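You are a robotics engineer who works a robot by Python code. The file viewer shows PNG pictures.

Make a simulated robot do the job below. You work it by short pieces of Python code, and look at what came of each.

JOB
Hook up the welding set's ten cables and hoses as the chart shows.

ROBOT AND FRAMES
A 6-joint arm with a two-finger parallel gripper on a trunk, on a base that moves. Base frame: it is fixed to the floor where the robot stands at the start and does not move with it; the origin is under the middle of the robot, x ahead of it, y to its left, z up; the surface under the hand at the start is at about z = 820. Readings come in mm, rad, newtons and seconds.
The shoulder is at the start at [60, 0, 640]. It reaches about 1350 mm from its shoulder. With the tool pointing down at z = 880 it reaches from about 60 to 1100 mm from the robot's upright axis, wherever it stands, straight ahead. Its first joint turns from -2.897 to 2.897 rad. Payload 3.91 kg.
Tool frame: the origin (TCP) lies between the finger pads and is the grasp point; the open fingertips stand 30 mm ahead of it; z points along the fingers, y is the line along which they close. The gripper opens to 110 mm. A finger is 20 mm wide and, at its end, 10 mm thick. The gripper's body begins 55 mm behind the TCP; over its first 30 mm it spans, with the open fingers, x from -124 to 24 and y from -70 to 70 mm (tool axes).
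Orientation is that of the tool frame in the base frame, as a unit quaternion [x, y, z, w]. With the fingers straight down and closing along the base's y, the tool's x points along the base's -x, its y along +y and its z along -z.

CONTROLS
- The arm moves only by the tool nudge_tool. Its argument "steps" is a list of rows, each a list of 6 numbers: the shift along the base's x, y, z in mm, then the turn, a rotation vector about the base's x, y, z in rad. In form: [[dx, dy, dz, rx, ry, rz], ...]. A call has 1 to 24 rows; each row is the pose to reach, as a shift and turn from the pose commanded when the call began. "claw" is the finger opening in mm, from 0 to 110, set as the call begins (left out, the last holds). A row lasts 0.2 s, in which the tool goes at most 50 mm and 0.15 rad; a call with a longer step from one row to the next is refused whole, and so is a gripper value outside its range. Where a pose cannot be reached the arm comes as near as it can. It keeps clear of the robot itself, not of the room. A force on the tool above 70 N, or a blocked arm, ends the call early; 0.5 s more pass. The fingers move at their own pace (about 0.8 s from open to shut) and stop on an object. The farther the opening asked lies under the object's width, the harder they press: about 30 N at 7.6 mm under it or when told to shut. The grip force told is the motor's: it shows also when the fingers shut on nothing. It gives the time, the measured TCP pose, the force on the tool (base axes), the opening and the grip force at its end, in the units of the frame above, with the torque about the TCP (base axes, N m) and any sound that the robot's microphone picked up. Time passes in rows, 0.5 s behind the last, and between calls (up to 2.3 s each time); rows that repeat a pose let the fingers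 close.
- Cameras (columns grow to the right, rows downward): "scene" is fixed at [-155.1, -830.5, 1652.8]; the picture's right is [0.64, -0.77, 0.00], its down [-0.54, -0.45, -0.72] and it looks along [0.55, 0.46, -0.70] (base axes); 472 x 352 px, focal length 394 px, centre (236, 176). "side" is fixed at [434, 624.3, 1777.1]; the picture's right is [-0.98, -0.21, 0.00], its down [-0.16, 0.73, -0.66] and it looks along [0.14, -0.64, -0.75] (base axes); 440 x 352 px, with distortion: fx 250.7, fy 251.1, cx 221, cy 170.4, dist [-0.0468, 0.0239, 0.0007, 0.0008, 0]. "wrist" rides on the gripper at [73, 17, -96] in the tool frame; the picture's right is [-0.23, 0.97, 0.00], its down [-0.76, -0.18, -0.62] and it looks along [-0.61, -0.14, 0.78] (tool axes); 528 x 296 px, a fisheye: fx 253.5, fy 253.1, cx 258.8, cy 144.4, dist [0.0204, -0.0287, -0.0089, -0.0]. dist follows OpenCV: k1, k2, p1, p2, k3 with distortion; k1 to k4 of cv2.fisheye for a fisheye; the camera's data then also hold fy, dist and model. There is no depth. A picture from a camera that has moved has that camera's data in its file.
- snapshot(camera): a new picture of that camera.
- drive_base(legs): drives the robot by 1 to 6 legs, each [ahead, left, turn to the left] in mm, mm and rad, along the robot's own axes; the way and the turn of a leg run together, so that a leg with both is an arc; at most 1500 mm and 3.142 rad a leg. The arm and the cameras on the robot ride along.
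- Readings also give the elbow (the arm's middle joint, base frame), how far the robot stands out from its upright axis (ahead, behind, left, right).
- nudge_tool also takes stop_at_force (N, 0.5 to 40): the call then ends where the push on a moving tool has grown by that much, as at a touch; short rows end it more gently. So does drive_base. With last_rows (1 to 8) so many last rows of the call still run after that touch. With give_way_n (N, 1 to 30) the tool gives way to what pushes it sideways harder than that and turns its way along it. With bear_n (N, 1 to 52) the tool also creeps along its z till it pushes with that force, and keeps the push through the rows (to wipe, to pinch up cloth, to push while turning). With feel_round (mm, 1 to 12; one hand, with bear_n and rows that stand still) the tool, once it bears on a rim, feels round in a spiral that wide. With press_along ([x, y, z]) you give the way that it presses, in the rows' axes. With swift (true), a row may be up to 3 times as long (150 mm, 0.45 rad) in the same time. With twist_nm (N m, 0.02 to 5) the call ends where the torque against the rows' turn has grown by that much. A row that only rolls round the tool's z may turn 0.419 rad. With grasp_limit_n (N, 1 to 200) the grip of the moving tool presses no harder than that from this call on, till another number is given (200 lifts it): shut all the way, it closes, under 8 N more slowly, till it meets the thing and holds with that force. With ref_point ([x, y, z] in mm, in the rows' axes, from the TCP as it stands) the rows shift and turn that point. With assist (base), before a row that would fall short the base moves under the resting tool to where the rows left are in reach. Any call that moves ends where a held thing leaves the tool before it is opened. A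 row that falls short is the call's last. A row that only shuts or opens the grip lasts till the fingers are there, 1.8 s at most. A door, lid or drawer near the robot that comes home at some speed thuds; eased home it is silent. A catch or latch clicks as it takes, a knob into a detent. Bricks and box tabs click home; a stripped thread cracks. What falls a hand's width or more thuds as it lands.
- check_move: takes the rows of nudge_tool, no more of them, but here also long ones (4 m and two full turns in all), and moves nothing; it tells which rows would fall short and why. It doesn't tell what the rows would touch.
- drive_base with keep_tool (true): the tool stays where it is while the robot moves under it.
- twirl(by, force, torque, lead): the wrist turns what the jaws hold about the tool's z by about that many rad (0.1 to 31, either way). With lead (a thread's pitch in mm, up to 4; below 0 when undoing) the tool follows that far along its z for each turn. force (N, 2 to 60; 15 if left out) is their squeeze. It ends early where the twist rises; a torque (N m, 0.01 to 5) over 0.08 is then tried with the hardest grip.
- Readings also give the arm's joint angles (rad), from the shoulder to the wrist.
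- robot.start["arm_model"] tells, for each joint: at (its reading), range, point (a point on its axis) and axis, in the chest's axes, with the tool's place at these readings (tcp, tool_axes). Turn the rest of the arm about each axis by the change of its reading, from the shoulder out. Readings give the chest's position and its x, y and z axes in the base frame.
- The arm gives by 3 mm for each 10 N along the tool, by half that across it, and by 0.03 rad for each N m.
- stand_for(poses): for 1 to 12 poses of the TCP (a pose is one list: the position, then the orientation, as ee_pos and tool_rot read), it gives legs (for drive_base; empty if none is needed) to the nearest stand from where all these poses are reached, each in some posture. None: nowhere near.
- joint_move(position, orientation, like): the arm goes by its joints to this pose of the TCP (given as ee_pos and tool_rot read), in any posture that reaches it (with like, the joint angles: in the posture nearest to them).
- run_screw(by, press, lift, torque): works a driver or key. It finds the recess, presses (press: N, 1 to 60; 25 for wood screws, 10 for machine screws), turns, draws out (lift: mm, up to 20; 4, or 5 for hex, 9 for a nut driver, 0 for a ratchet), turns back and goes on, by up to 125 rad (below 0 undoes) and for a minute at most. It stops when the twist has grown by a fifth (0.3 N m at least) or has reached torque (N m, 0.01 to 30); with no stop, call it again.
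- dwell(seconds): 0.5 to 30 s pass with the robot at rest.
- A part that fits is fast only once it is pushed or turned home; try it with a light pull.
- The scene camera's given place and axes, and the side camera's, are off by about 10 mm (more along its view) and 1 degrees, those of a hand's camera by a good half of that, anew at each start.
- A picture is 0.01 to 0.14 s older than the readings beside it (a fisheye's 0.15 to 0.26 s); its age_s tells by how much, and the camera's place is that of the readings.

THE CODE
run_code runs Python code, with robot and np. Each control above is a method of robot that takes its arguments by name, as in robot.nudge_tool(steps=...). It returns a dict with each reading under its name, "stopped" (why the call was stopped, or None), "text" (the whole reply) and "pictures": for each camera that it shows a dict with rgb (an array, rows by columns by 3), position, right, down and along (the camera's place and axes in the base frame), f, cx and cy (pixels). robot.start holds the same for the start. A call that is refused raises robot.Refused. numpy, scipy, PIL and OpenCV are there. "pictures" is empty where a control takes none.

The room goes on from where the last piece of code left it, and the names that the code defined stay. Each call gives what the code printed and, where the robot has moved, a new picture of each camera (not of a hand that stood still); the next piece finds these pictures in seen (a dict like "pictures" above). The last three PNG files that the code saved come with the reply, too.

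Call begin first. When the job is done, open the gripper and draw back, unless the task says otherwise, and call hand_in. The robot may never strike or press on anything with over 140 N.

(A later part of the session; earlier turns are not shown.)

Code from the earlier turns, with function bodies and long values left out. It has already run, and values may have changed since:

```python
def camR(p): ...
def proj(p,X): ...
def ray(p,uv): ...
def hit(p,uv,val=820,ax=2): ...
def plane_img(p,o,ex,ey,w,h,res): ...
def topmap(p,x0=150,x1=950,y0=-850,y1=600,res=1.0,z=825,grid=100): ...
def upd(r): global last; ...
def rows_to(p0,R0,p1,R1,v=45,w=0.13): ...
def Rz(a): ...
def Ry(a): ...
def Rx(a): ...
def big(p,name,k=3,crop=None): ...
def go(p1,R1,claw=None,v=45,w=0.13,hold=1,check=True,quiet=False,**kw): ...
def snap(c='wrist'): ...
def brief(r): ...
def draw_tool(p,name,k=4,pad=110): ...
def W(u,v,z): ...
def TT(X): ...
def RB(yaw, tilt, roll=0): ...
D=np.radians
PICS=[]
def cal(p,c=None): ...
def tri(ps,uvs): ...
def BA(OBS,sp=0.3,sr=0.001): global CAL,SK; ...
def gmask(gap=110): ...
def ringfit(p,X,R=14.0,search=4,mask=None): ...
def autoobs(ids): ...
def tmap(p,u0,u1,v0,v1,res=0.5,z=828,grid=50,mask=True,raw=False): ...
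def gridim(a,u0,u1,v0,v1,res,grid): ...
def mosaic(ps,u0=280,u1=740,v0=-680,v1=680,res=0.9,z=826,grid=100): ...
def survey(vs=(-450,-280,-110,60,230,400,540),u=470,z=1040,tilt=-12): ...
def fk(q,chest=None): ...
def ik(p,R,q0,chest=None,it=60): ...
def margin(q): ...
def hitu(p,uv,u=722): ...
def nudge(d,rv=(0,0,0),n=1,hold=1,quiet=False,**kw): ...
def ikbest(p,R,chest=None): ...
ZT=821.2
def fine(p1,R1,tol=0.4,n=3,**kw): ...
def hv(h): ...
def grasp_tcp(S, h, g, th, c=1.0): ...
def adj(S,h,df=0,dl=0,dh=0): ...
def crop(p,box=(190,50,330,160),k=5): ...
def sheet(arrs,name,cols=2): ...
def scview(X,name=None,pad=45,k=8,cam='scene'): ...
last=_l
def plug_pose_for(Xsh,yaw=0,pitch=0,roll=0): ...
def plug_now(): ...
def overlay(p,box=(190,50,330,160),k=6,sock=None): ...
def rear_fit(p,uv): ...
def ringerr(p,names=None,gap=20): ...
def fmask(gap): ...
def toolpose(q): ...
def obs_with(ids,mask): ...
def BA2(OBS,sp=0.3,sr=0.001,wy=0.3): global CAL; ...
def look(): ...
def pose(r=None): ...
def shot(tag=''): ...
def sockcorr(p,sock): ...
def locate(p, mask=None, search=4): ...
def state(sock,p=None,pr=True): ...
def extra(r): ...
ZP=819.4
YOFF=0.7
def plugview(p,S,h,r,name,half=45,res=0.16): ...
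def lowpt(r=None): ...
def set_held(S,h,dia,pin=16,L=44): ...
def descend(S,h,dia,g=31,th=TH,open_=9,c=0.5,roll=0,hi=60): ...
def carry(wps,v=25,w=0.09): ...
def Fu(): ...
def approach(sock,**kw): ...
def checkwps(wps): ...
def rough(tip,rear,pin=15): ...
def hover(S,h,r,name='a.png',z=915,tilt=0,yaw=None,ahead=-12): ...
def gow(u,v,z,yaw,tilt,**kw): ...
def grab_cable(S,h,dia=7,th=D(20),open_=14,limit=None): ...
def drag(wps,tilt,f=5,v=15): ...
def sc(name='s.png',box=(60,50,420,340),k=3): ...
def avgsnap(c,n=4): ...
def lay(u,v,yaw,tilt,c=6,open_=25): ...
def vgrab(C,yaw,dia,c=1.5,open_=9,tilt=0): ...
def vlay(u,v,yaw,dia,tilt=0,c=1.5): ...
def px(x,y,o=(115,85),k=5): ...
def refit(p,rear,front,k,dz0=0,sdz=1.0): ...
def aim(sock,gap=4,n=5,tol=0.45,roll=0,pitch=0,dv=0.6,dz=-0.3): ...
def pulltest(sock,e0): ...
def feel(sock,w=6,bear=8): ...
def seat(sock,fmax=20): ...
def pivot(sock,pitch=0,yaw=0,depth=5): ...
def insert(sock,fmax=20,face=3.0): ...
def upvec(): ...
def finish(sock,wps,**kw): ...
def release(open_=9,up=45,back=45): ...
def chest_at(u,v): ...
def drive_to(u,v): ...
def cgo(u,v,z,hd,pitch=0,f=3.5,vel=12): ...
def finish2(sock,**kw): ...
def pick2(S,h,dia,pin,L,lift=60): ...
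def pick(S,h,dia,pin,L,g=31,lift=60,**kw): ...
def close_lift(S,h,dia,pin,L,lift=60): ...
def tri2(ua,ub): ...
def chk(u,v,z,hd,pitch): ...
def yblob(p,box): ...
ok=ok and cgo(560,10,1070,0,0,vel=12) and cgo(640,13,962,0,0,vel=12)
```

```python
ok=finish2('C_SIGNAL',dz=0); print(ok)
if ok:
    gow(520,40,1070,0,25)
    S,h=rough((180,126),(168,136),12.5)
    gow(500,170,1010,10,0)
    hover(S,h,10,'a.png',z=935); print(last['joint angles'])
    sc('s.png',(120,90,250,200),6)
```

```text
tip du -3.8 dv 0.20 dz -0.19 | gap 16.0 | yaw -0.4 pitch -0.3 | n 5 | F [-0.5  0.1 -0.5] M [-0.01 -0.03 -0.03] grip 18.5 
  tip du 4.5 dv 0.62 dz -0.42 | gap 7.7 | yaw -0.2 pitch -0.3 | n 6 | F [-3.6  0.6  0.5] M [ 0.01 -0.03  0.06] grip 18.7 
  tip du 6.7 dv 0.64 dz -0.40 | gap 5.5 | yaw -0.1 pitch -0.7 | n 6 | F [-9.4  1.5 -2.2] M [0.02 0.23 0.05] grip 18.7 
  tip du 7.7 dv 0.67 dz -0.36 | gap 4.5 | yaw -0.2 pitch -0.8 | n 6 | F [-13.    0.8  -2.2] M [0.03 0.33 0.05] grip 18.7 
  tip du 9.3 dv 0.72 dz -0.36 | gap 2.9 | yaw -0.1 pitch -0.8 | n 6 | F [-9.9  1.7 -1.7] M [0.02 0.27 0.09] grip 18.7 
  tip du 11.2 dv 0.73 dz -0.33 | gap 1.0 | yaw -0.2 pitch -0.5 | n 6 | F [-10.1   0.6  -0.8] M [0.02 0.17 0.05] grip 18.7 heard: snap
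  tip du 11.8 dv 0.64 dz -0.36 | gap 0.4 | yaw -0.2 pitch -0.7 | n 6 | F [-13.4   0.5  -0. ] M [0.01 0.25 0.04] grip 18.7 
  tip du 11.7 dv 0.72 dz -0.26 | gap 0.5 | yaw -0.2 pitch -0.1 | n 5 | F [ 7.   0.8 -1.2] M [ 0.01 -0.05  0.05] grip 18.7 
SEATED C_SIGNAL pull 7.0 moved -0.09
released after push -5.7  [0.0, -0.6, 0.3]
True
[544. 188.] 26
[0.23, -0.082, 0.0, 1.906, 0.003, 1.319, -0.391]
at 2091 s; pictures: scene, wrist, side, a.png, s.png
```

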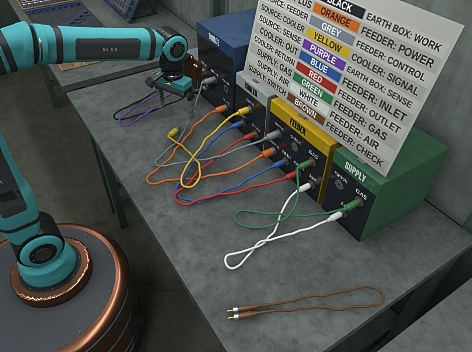

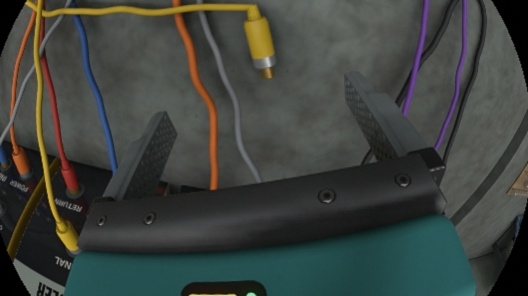

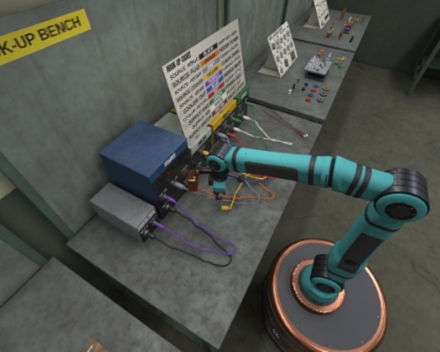

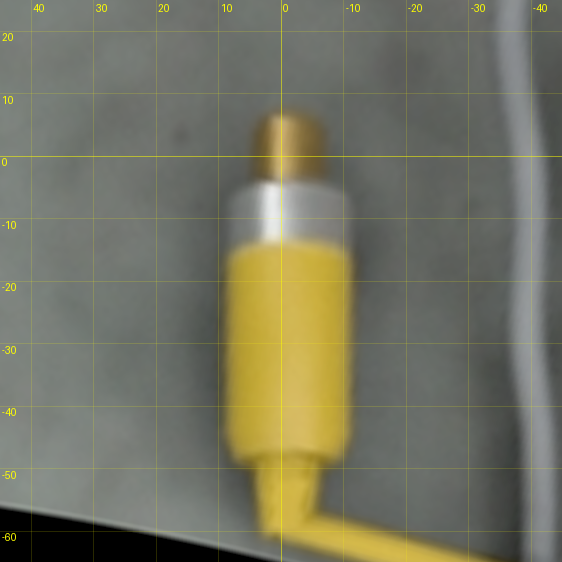

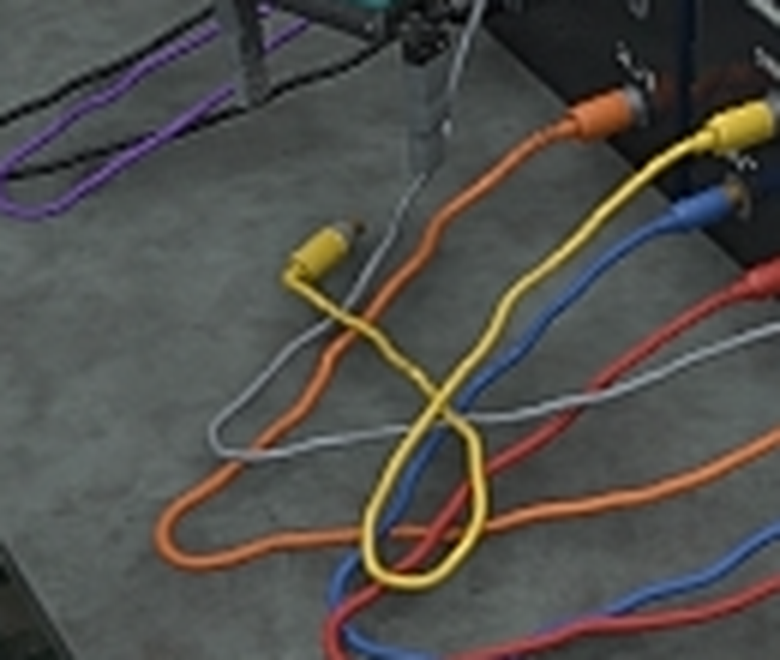

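```python
S,h=adj(S,h,-6.9,-1.3,0)
print(pick(S,h,20.1,12.2,42,g=29.5,c=0.5,open_=9))
```

```text
err [-0.461 -0.484  1.101] low 1.6 F [0.3, 0.1, 0.4] [0.02, -0.02, -0.01] q [0.429, -0.312, 0.0, 2.424, 1.164, 0.496, -1.508]
low -0.1
held [-16.269   0.7    48.812] 51.95884788144162
gap 18.5 29.6 [-0.4, 0.5, -0.1] 
True
at 2105 s; pictures: scene, wrist, side, a.png
```

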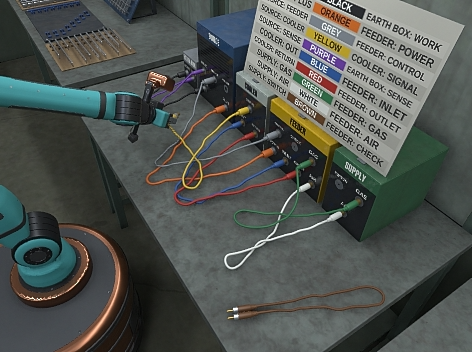

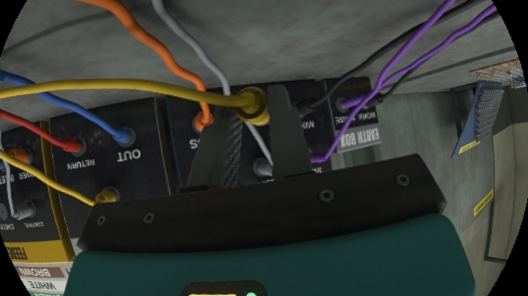

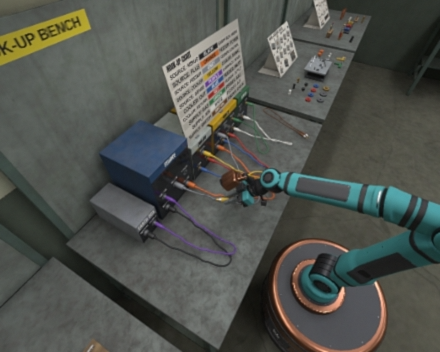

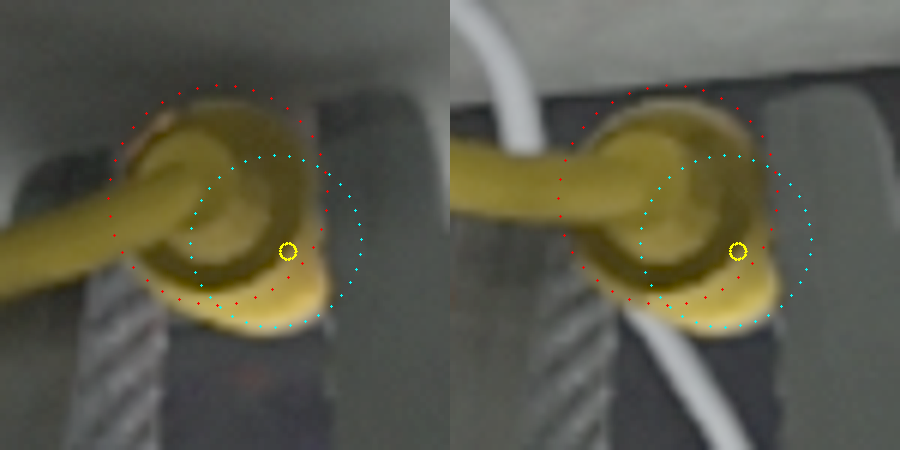

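```python
refit(PICS[-1],(215,198),[(272,335),(225,321)],6,dz0=1.0,sdz=1.0)
print(finish('COOLER',[(550,175,975,15),(610,160,975,0),(655,158,955,0)],dz=0))
```

```text
shoulder up 1.07 pitch 0.6 y 0.03 res [-0.2  0.  -0.3  0.5  0.1  0.1]
  tip du -4.2 dv -0.31 dz 0.29 | gap 16.4 | yaw -0.1 pitch 0.1 | n 5 | F [-0.3 -0.  -0.1] M [-0.03 -0.03  0.  ] grip 18.5 
  tip du 3.0 dv 0.66 dz 0.76 | gap 9.2 | yaw 0.1 pitch -0.2 | n 6 | F [-5.1  1.6 -2.2] M [0.03 0.23 0.04] grip 18.5 
BLOCKED at face
False
at 2122 s; pictures: scene, wrist, side, b.png
```

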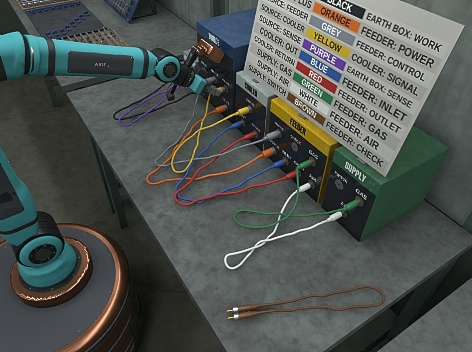

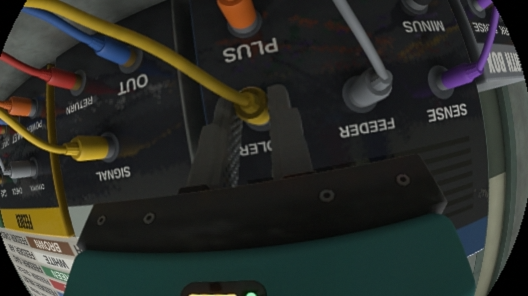

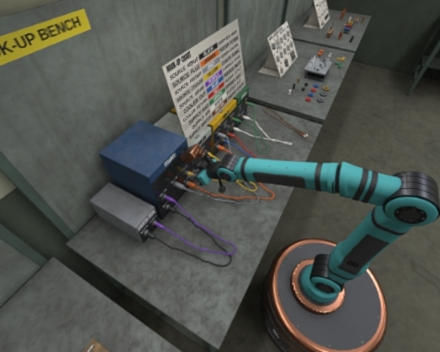

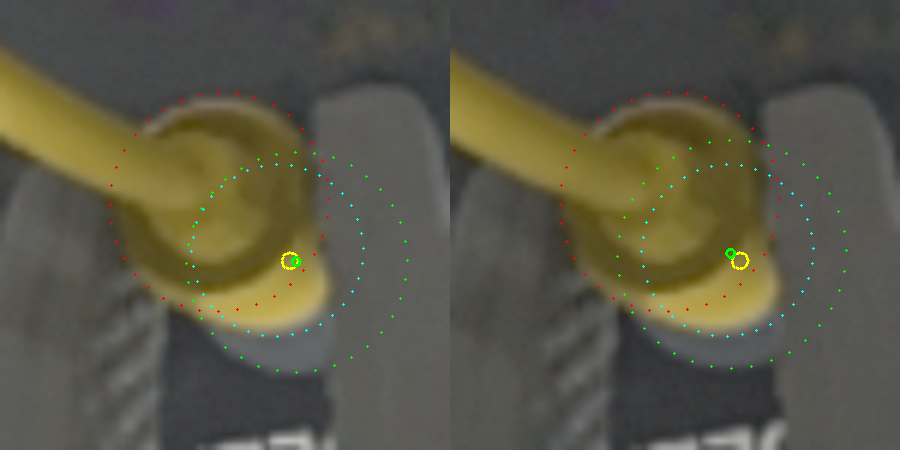

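```python
aim('COOLER',dz=0.3,dv=0.6)
ok=insert('COOLER',face=2.0); print(ok)
if ok: release()
big(look(),'a.png',2)
```

```text
tip du -4.3 dv 0.21 dz 0.36 | gap 16.5 | yaw -0.0 pitch 0.0 | n 6 | F [-0.  -0.5 -0. ] M [-0.02  0.02  0.02] grip 18.5 
  tip du 4.3 dv 0.75 dz 0.69 | gap 7.9 | yaw 0.0 pitch 0.1 | n 6 | F [-2.9  0.3  0.3] M [-0.04  0.02  0.07] grip 18.5 
  tip du 5.8 dv 0.70 dz 0.71 | gap 6.4 | yaw -0.0 pitch -0.1 | n 5 | F [-8.7  0.4 -0.4] M [0.08 0.17 0.01] grip 18.5 
  tip du 11.1 dv 0.65 dz 0.68 | gap 1.1 | yaw -0.1 pitch -0.2 | n 5 | F [-10.2  -0.3  -1.4] M [-0.01  0.22 -0.03] grip 18.5 heard: snap
  tip du 11.1 dv 0.56 dz 0.69 | gap 1.1 | yaw -0.0 pitch -0.3 | n 5 | F [-11.    0.4  -0.8] M [0.01 0.23 0.03] grip 18.5 
  tip du 11.1 dv 0.55 dz 0.69 | gap 1.1 | yaw -0.0 pitch -0.3 | n 5 | F [-15.8  -0.2  -1.8] M [ 0.02  0.24 -0.03] grip 18.5 
  tip du 11.1 dv 0.67 dz 0.64 | gap 1.1 | yaw 0.0 pitch 0.5 | n 5 | F [5.5 1.2 1.5] M [ 0.02 -0.19  0.04] grip 18.5 
SEATED COOLER pull 5.5 moved -0.0
True
released after push -4.3  [-0.3, 0.1, 0.5]
at 2140 s; pictures: scene, wrist, side, a.png
```

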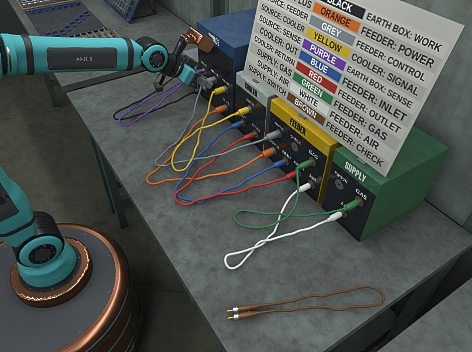

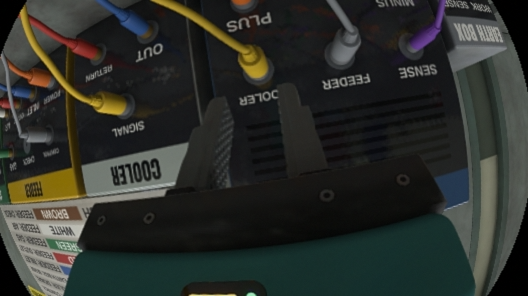

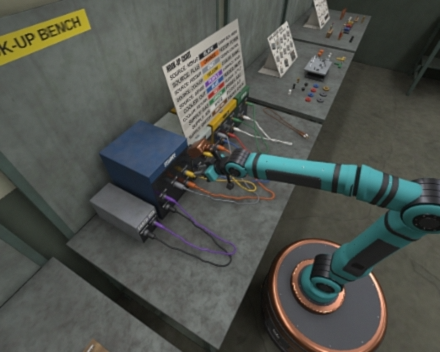

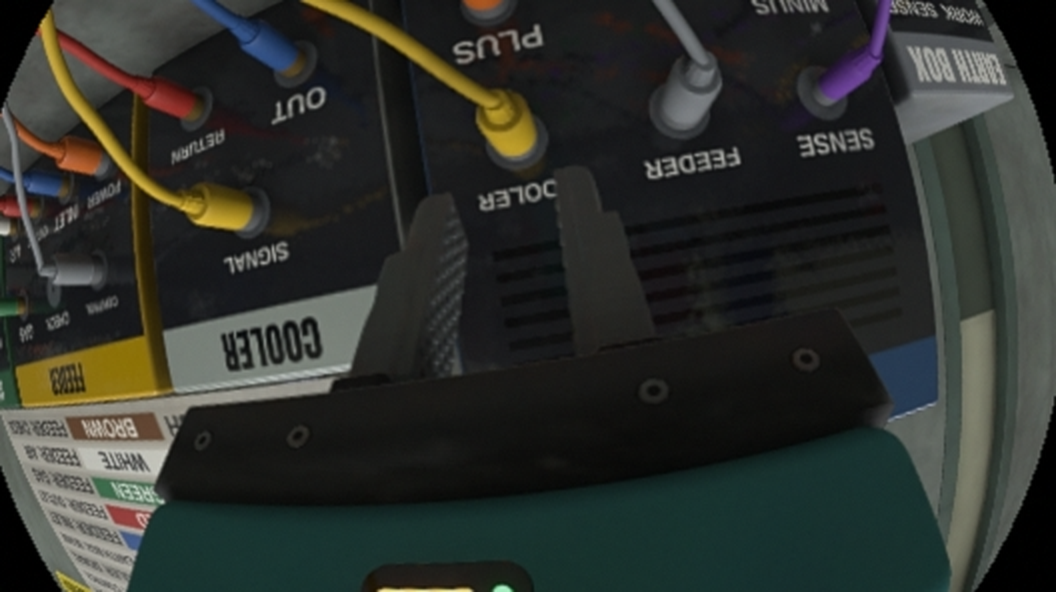

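```python
gow(480,150,1100,0,15)
drive_to(-60,-430)
ps=survey(vs=(-300,-450,-560),u=470,z=1050)
ps+=survey(vs=(-500,),u=360,z=1000,tilt=0)
mosaic(ps,270,740,-680,-150,0.6,grid=50).save('b.png')
gow(385,-505,925,-20,0)
p=shot('br'); tmap(p,300,460,-590,-430,0.2,z=ZP+7,grid=20).save('a.png')
```

```text
[-174.8, -394.8, 0.014] [ -49.489 -428.921    0.   ] None
at 2154 s; pictures: scene, wrist, side, b.png, a.png
```

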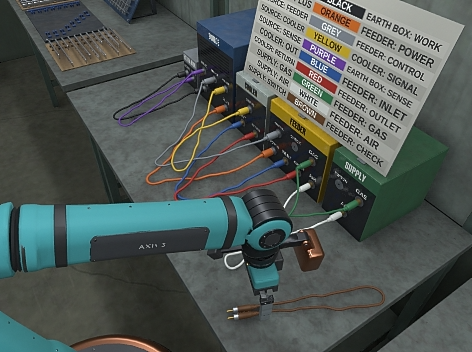

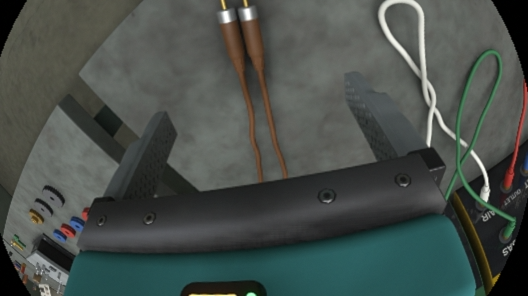

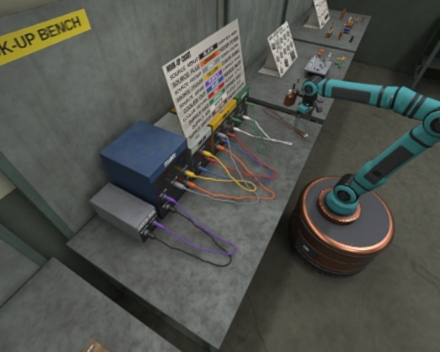

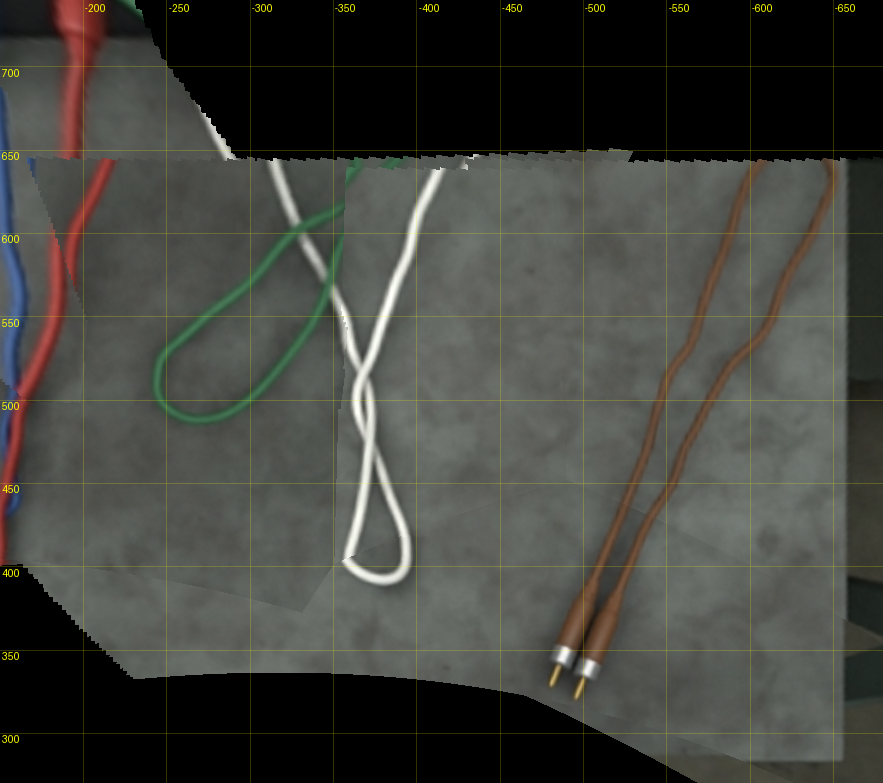

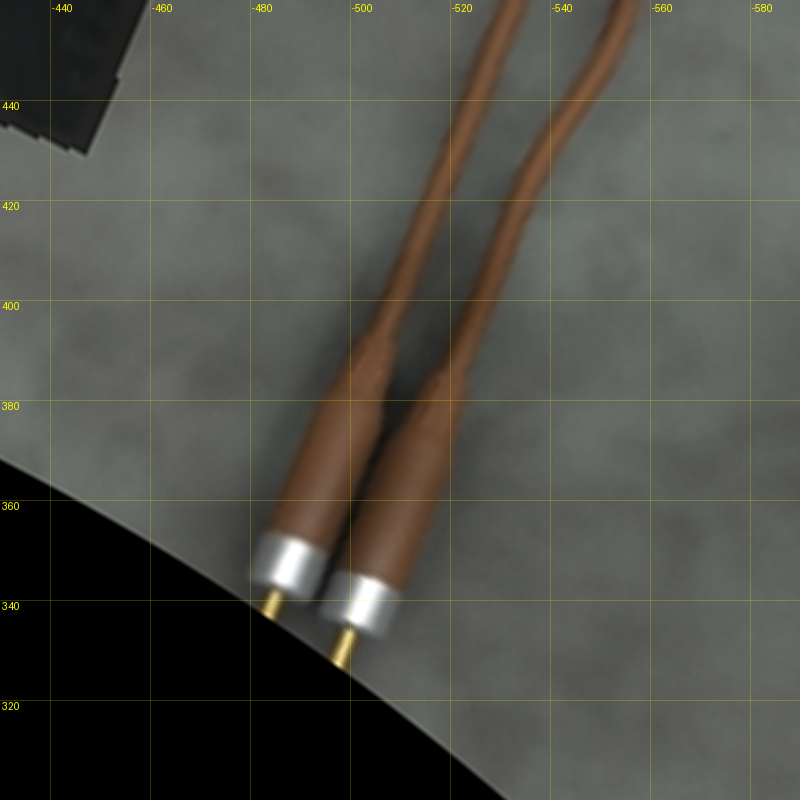

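```python
def vgrab2(C,yaw,dia,c=0.5,open_=9):
    R=RB(D(yaw),0); z=ZT+c+30
    P=W(C[0],C[1],z)-YOFF*R[:,1]
    go(P+[0,0,50],R,claw=dia+open_,quiet=True,hold=3)
    go(P+[0,0,22],R,quiet=True,hold=3,v=15)
    go(P+[0,0,20],R,quiet=True,hold=3)
    print('err',np.round(TT(pose()[0]-P),1))
    r=go(P,R,v=3,quiet=True,stop_at_force=4,hold=2)
    lo=lowpt()[2]-ZT; print('low',round(lo,1),np.round(TT(pose()[0]-P),1))
    if lo>c+2.0: return None
    r=nudge([0,0,0],hold=5,claw=0,quiet=True); print('gap',r['finger_gap'],r['gripper_force'],r['wrist_force']); return r
r=vgrab2((452,-528.5),-23,5.5,c=0.3,open_=8)
a=look()
if r and 2<r['finger_gap']<8:
    z=pose()[0][2]+5
    nudge([0,0,5],n=2,quiet=True)
    print(drag([(470,-505,z,-23),(500,-480,z,-22)],0,f=5,v=8))
big(look(),'a.png',2); sc('s.png',(190,200,420,350),4)
```

```text
err [ 0.4 -1.3 19.4]
low 1.1 [ 1.  -0.1  0.8]
gap 4.9 29.7 [0.1, -0.4, 0.1]
(470, -505, np.float64(857.2287563588179)) [0.507 0.053 0.7  ] 4.9 
(500, -480, np.float64(857.2287563588179)) [-0.299 -0.722 -0.5  ] 4.9 
True
at 2166 s; pictures: scene, wrist, side, a.png, s.png
```

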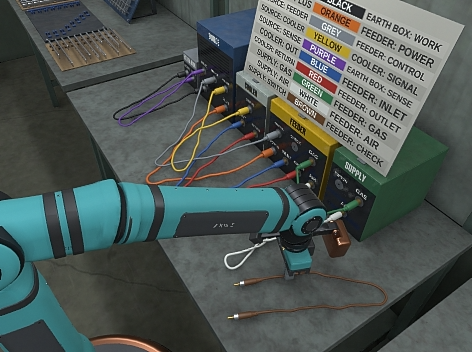

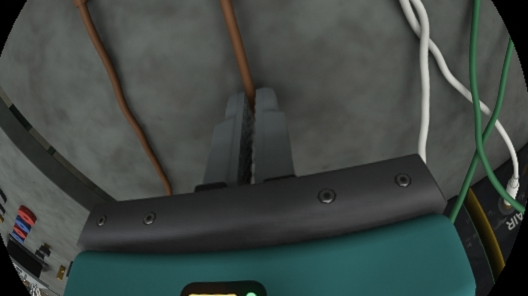

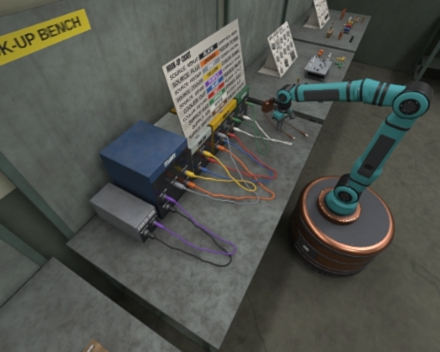

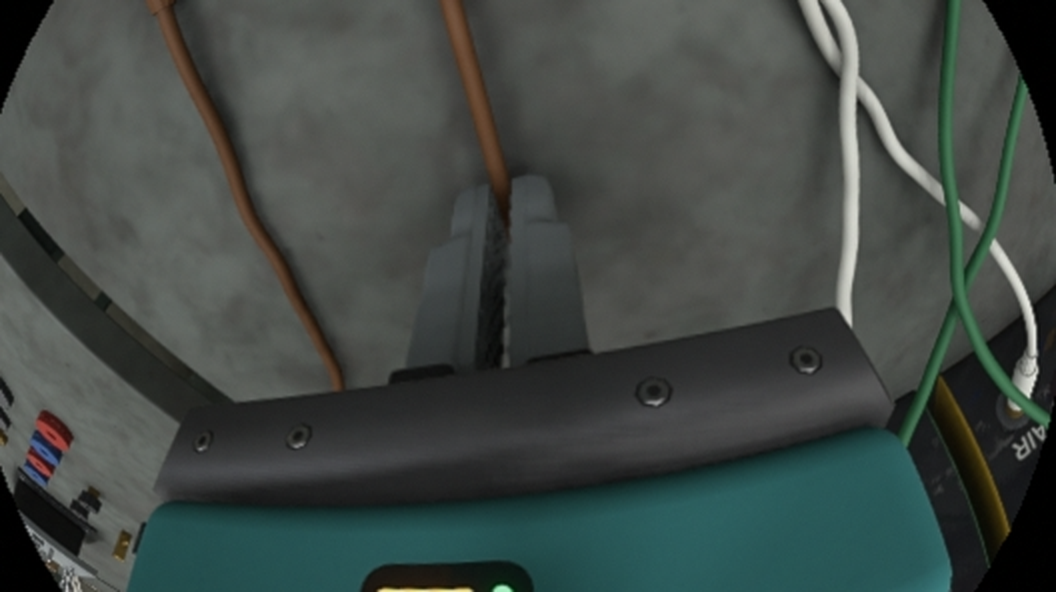

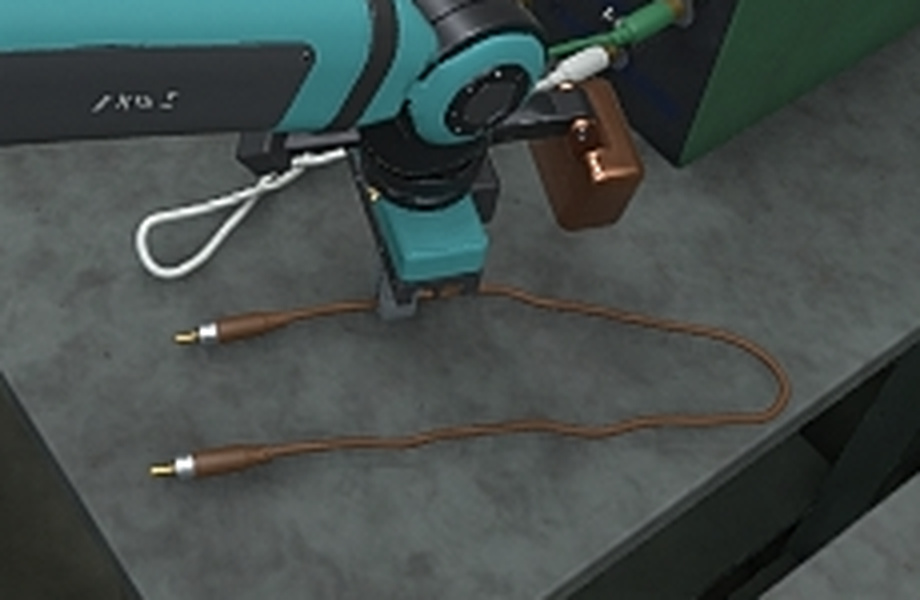

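```python
nudge([0,0,-4],n=2,quiet=True); nudge([0,0,0],hold=3,claw=20,quiet=True); nudge([0,0,65],n=4,quiet=True)
gow(380,-480,935,-20,0,claw=110)
p=shot('br'); tmap(p,310,470,-570,-410,0.2,z=ZP+7,grid=20).save('a.png')
```

```text
at 2171 s; pictures: scene, wrist, side, a.png
```

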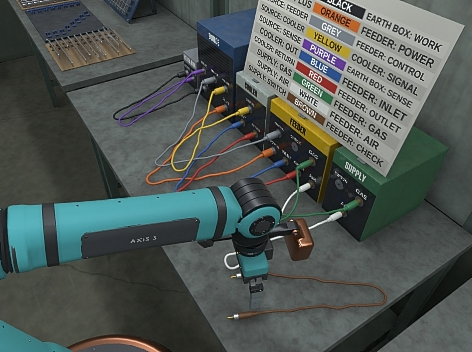

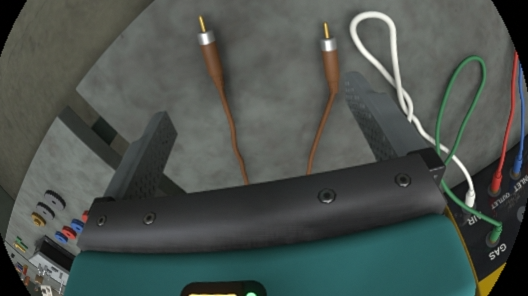

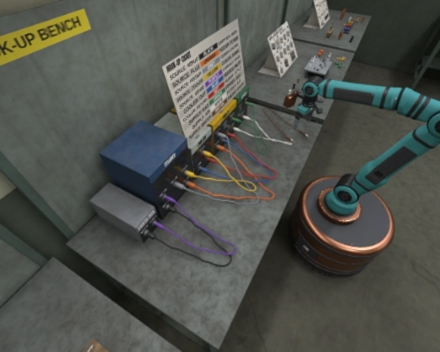

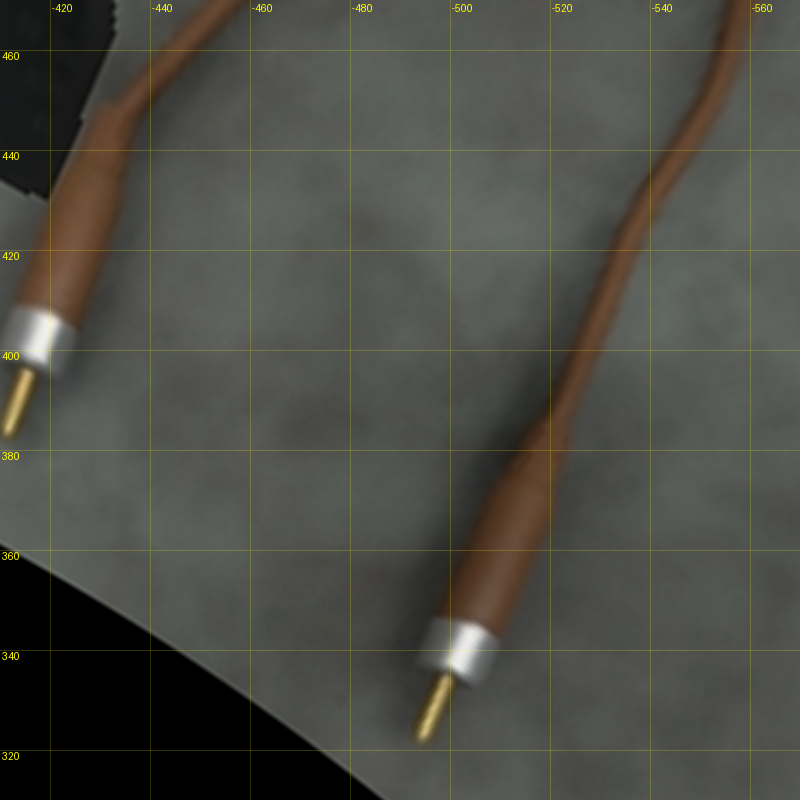

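```python
r=vgrab2((354,-507.5),-21,14,c=0.8,open_=10)
if r and 10<r['finger_gap']<15:
    z=pose()[0][2]+12
    nudge([0,0,12],n=3,quiet=True)
    if drag([(385,-505,z,-50),(410,-500,z,-105)],0,f=5,v=8):
        vlay(410,-500,-105,14,c=0.8)
        S,h=(415,-481),D(75)
        hover(S,h,7,'a.png',z=920)
sc('s.png',(190,200,420,350),4)
```

```text
err [ 1.3 -0.5 20.7]
low 1.7 [ 0.1 -0.2  0.9]
gap 12.2 29.9 [0.5, -0.2, 0.5]
(385, -505, np.float64(864.9674248004957)) [ 0.382  0.119 -0.3  ] 12.2 
(410, -500, np.float64(864.9674248004957)) [-0.895 -0.488  0.4  ] 12.3 
t 2188.3 pos [241.4, -597.9, 852.8] F [-0.7, 0.6, 0.9] M [0.02, 0.02, 0.01] gap 12.3 30.2 stop stopped in row 8: the force on the tool changed by as much as was asked; the commanded pose now lies on the row's line, as far along as the tool got q [ 0.54 -0.27  0.    2.23 -0.    1.18  1.61]
   >> stopped in row 8: the force on the tool changed by as much as was asked; the commanded pose now lies on the row's line, as far along as the tool got
low 0.8
at 2197 s; pictures: scene, wrist, side, a.png, s.png
```

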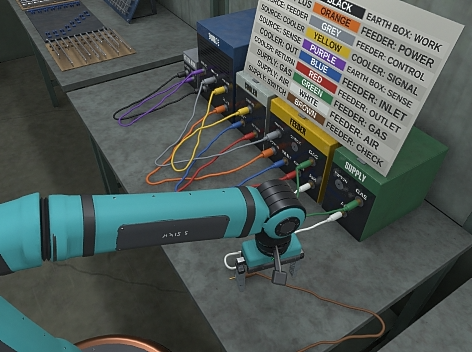

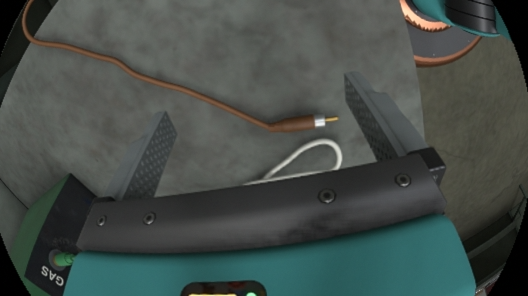

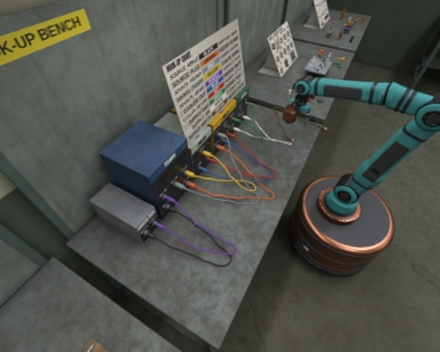

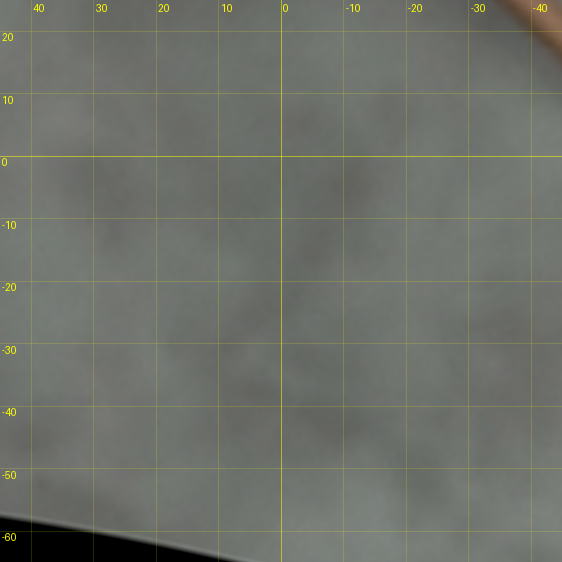

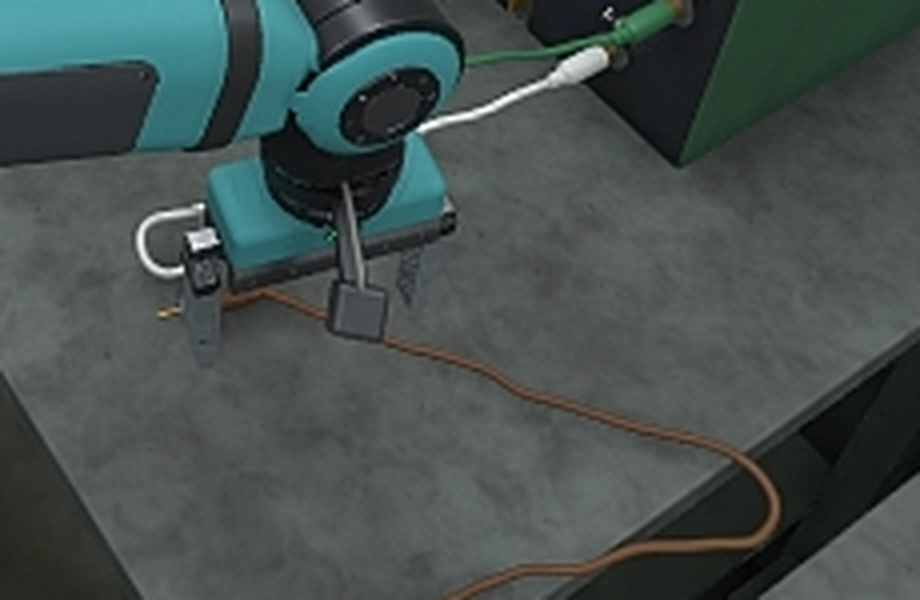

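```python
print(extra(last))
b=snap('side'); big(b,'b.png',7,(240,80,360,170))
gow(400,-540,1040,0,0)
p=shot('br'); tmap(p,250,700,-760,-360,0.5,z=ZP+7,grid=50).save('a.png')
```

```text
at 2200 s; pictures: scene, wrist, side, b.png, a.png
```

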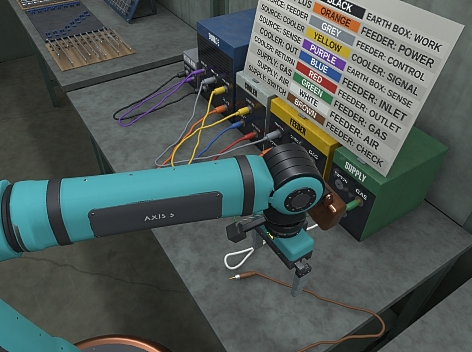

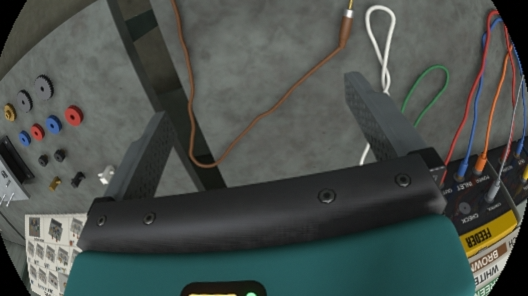

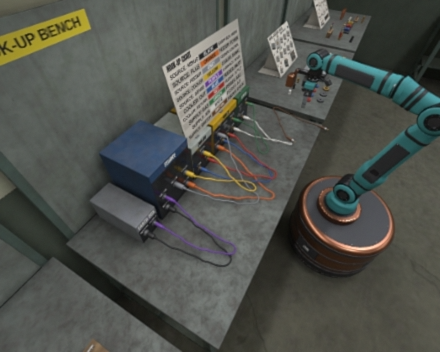

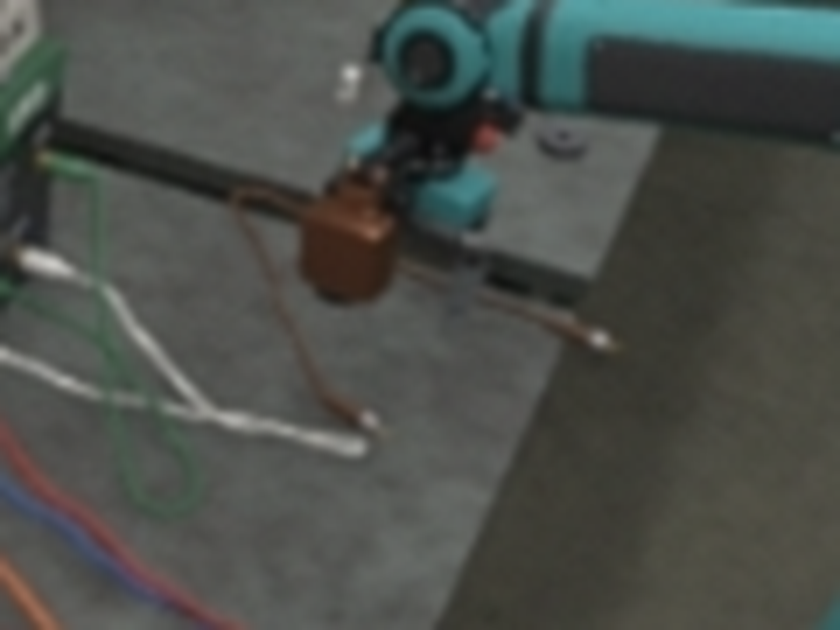

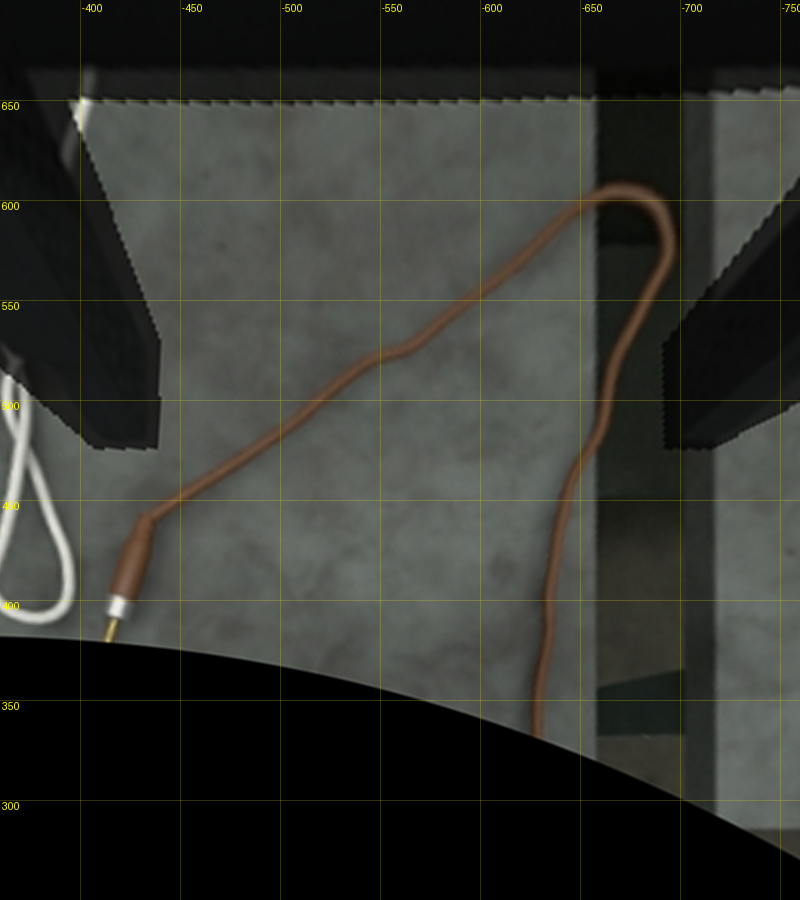

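```python
gow(330,-600,1020,-90,0)
p=shot('br'); big(p,'b.png',2); tmap(p,180,480,-760,-460,0.4,z=ZP+7,grid=50).save('a.png'); print(last['joint angles'])
```

```text
[0.853, -0.375, 0.0, 1.998, -0.003, 1.525, 1.038]
at 2204 s; pictures: scene, wrist, side, b.png, a.png
```

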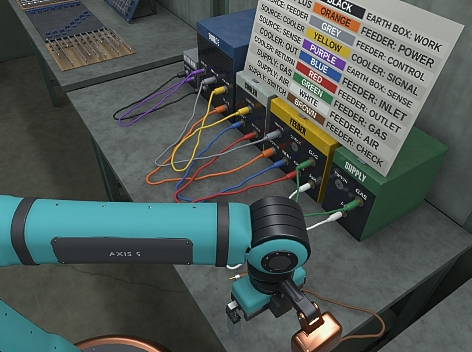

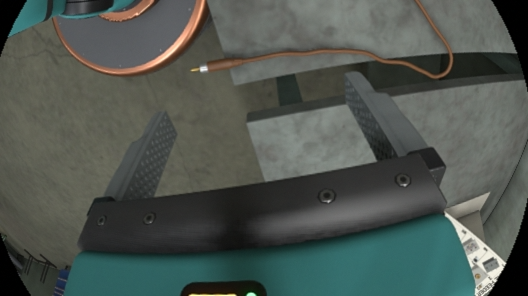

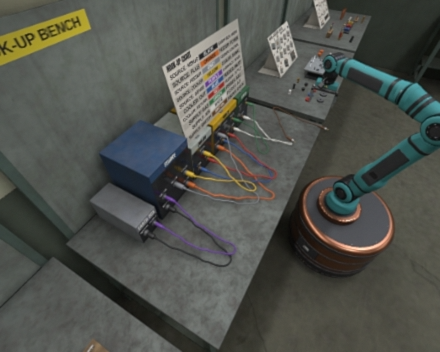

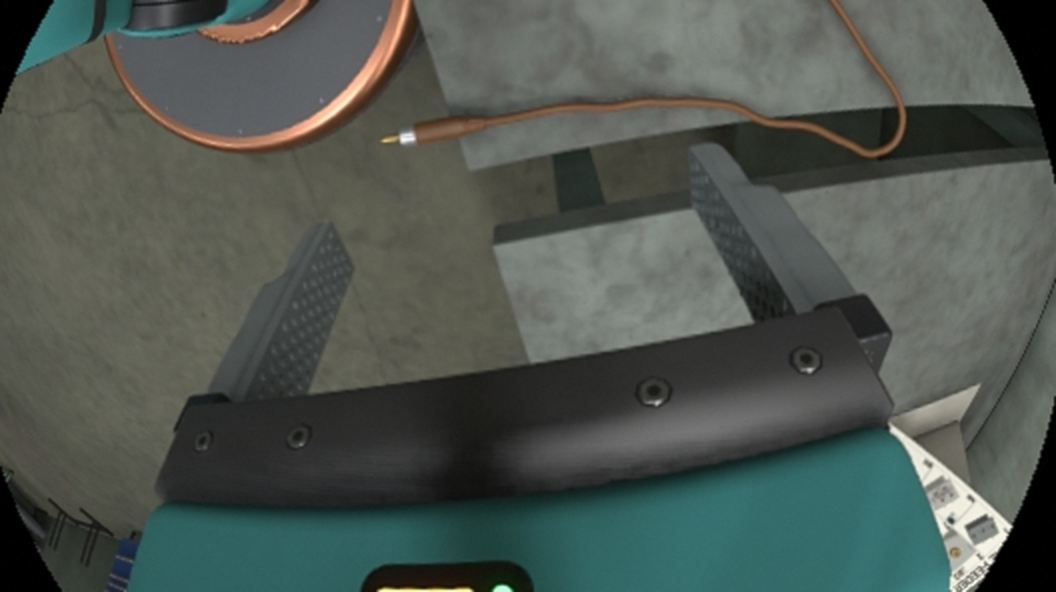

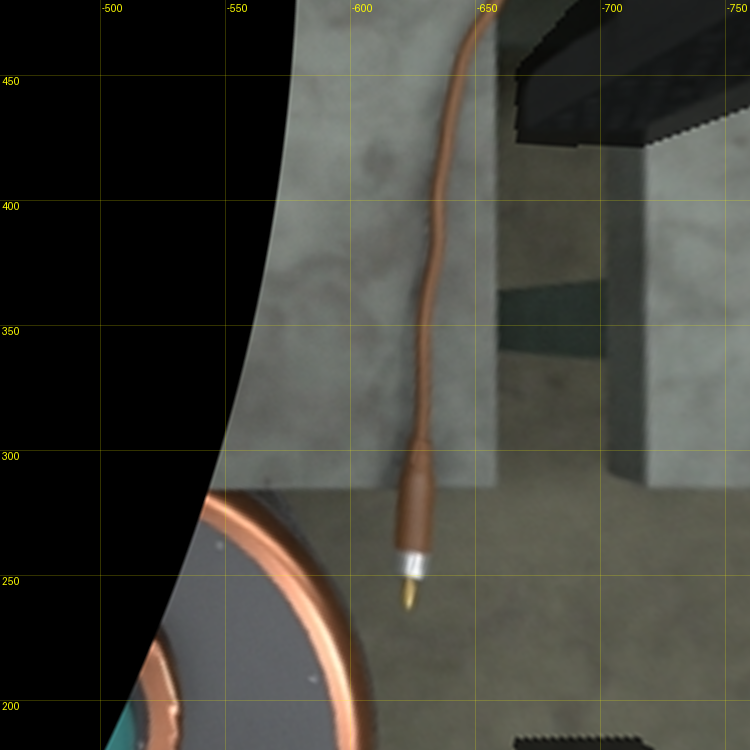

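```python
gow(350,-630,960,0,0,claw=34)
gow(350,-630,915,0,0)
p=shot('br'); big(p,'b.png',2); tmap(p,270,430,-710,-550,0.25,z=ZP+4,grid=20,mask=False).save('a.png')
```

```text
at 2208 s; pictures: scene, wrist, side, b.png, a.png
```

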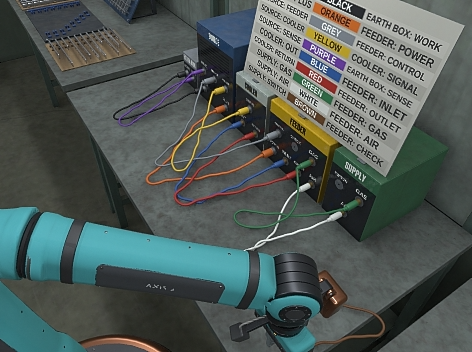

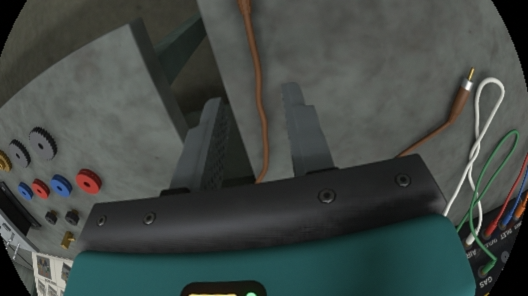

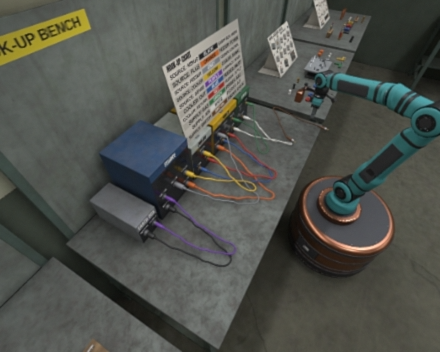

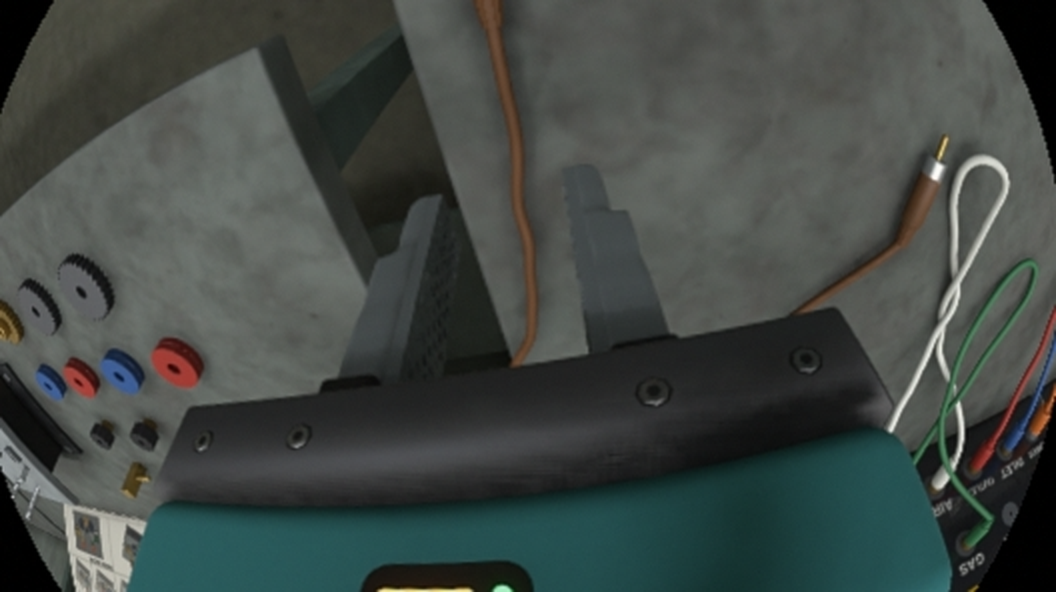

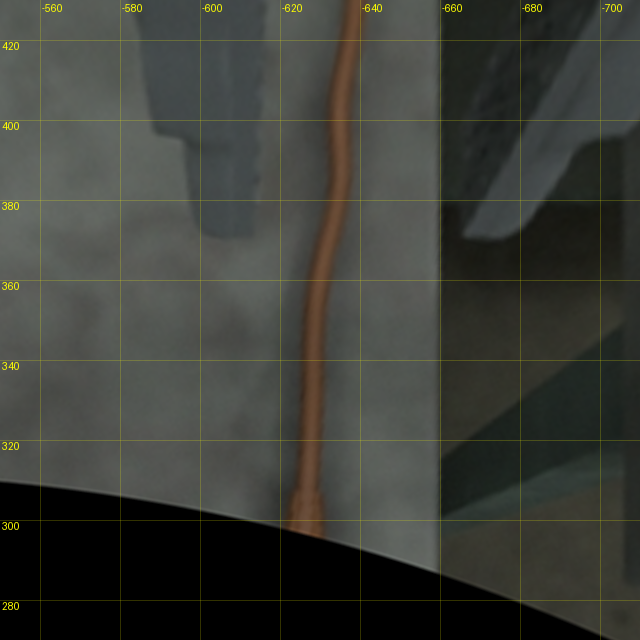

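```python
r=vgrab2((333,-627.5),-2,5.5,c=0.4,open_=16)
if r and 2<r['finger_gap']<8:
    z=pose()[0][2]+6
    nudge([0,0,6],n=2,quiet=True)
    print(drag([(375,-610,z,0),(410,-585,z,0)],0,f=5,v=6))
big(look(),'a.png',2); sc('s.png',(190,200,420,352),4); big(snap('side'),'b.png',7,(240,80,360,170))
```

```text
err [-0.4  1.4 21.2]
low 1.3 [-0.4 -0.   0.9]
gap 4.9 30.4 [0.5, -0.2, 0.5]
(375, -610, np.float64(856.9966654039317)) [0.645 0.62  0.7  ] 4.9 
(410, -585, np.float64(856.9966654039317)) [-0.119  0.382  0.6  ] 4.9 
True
at 2221 s; pictures: scene, wrist, side, a.png, s.png, b.png
```

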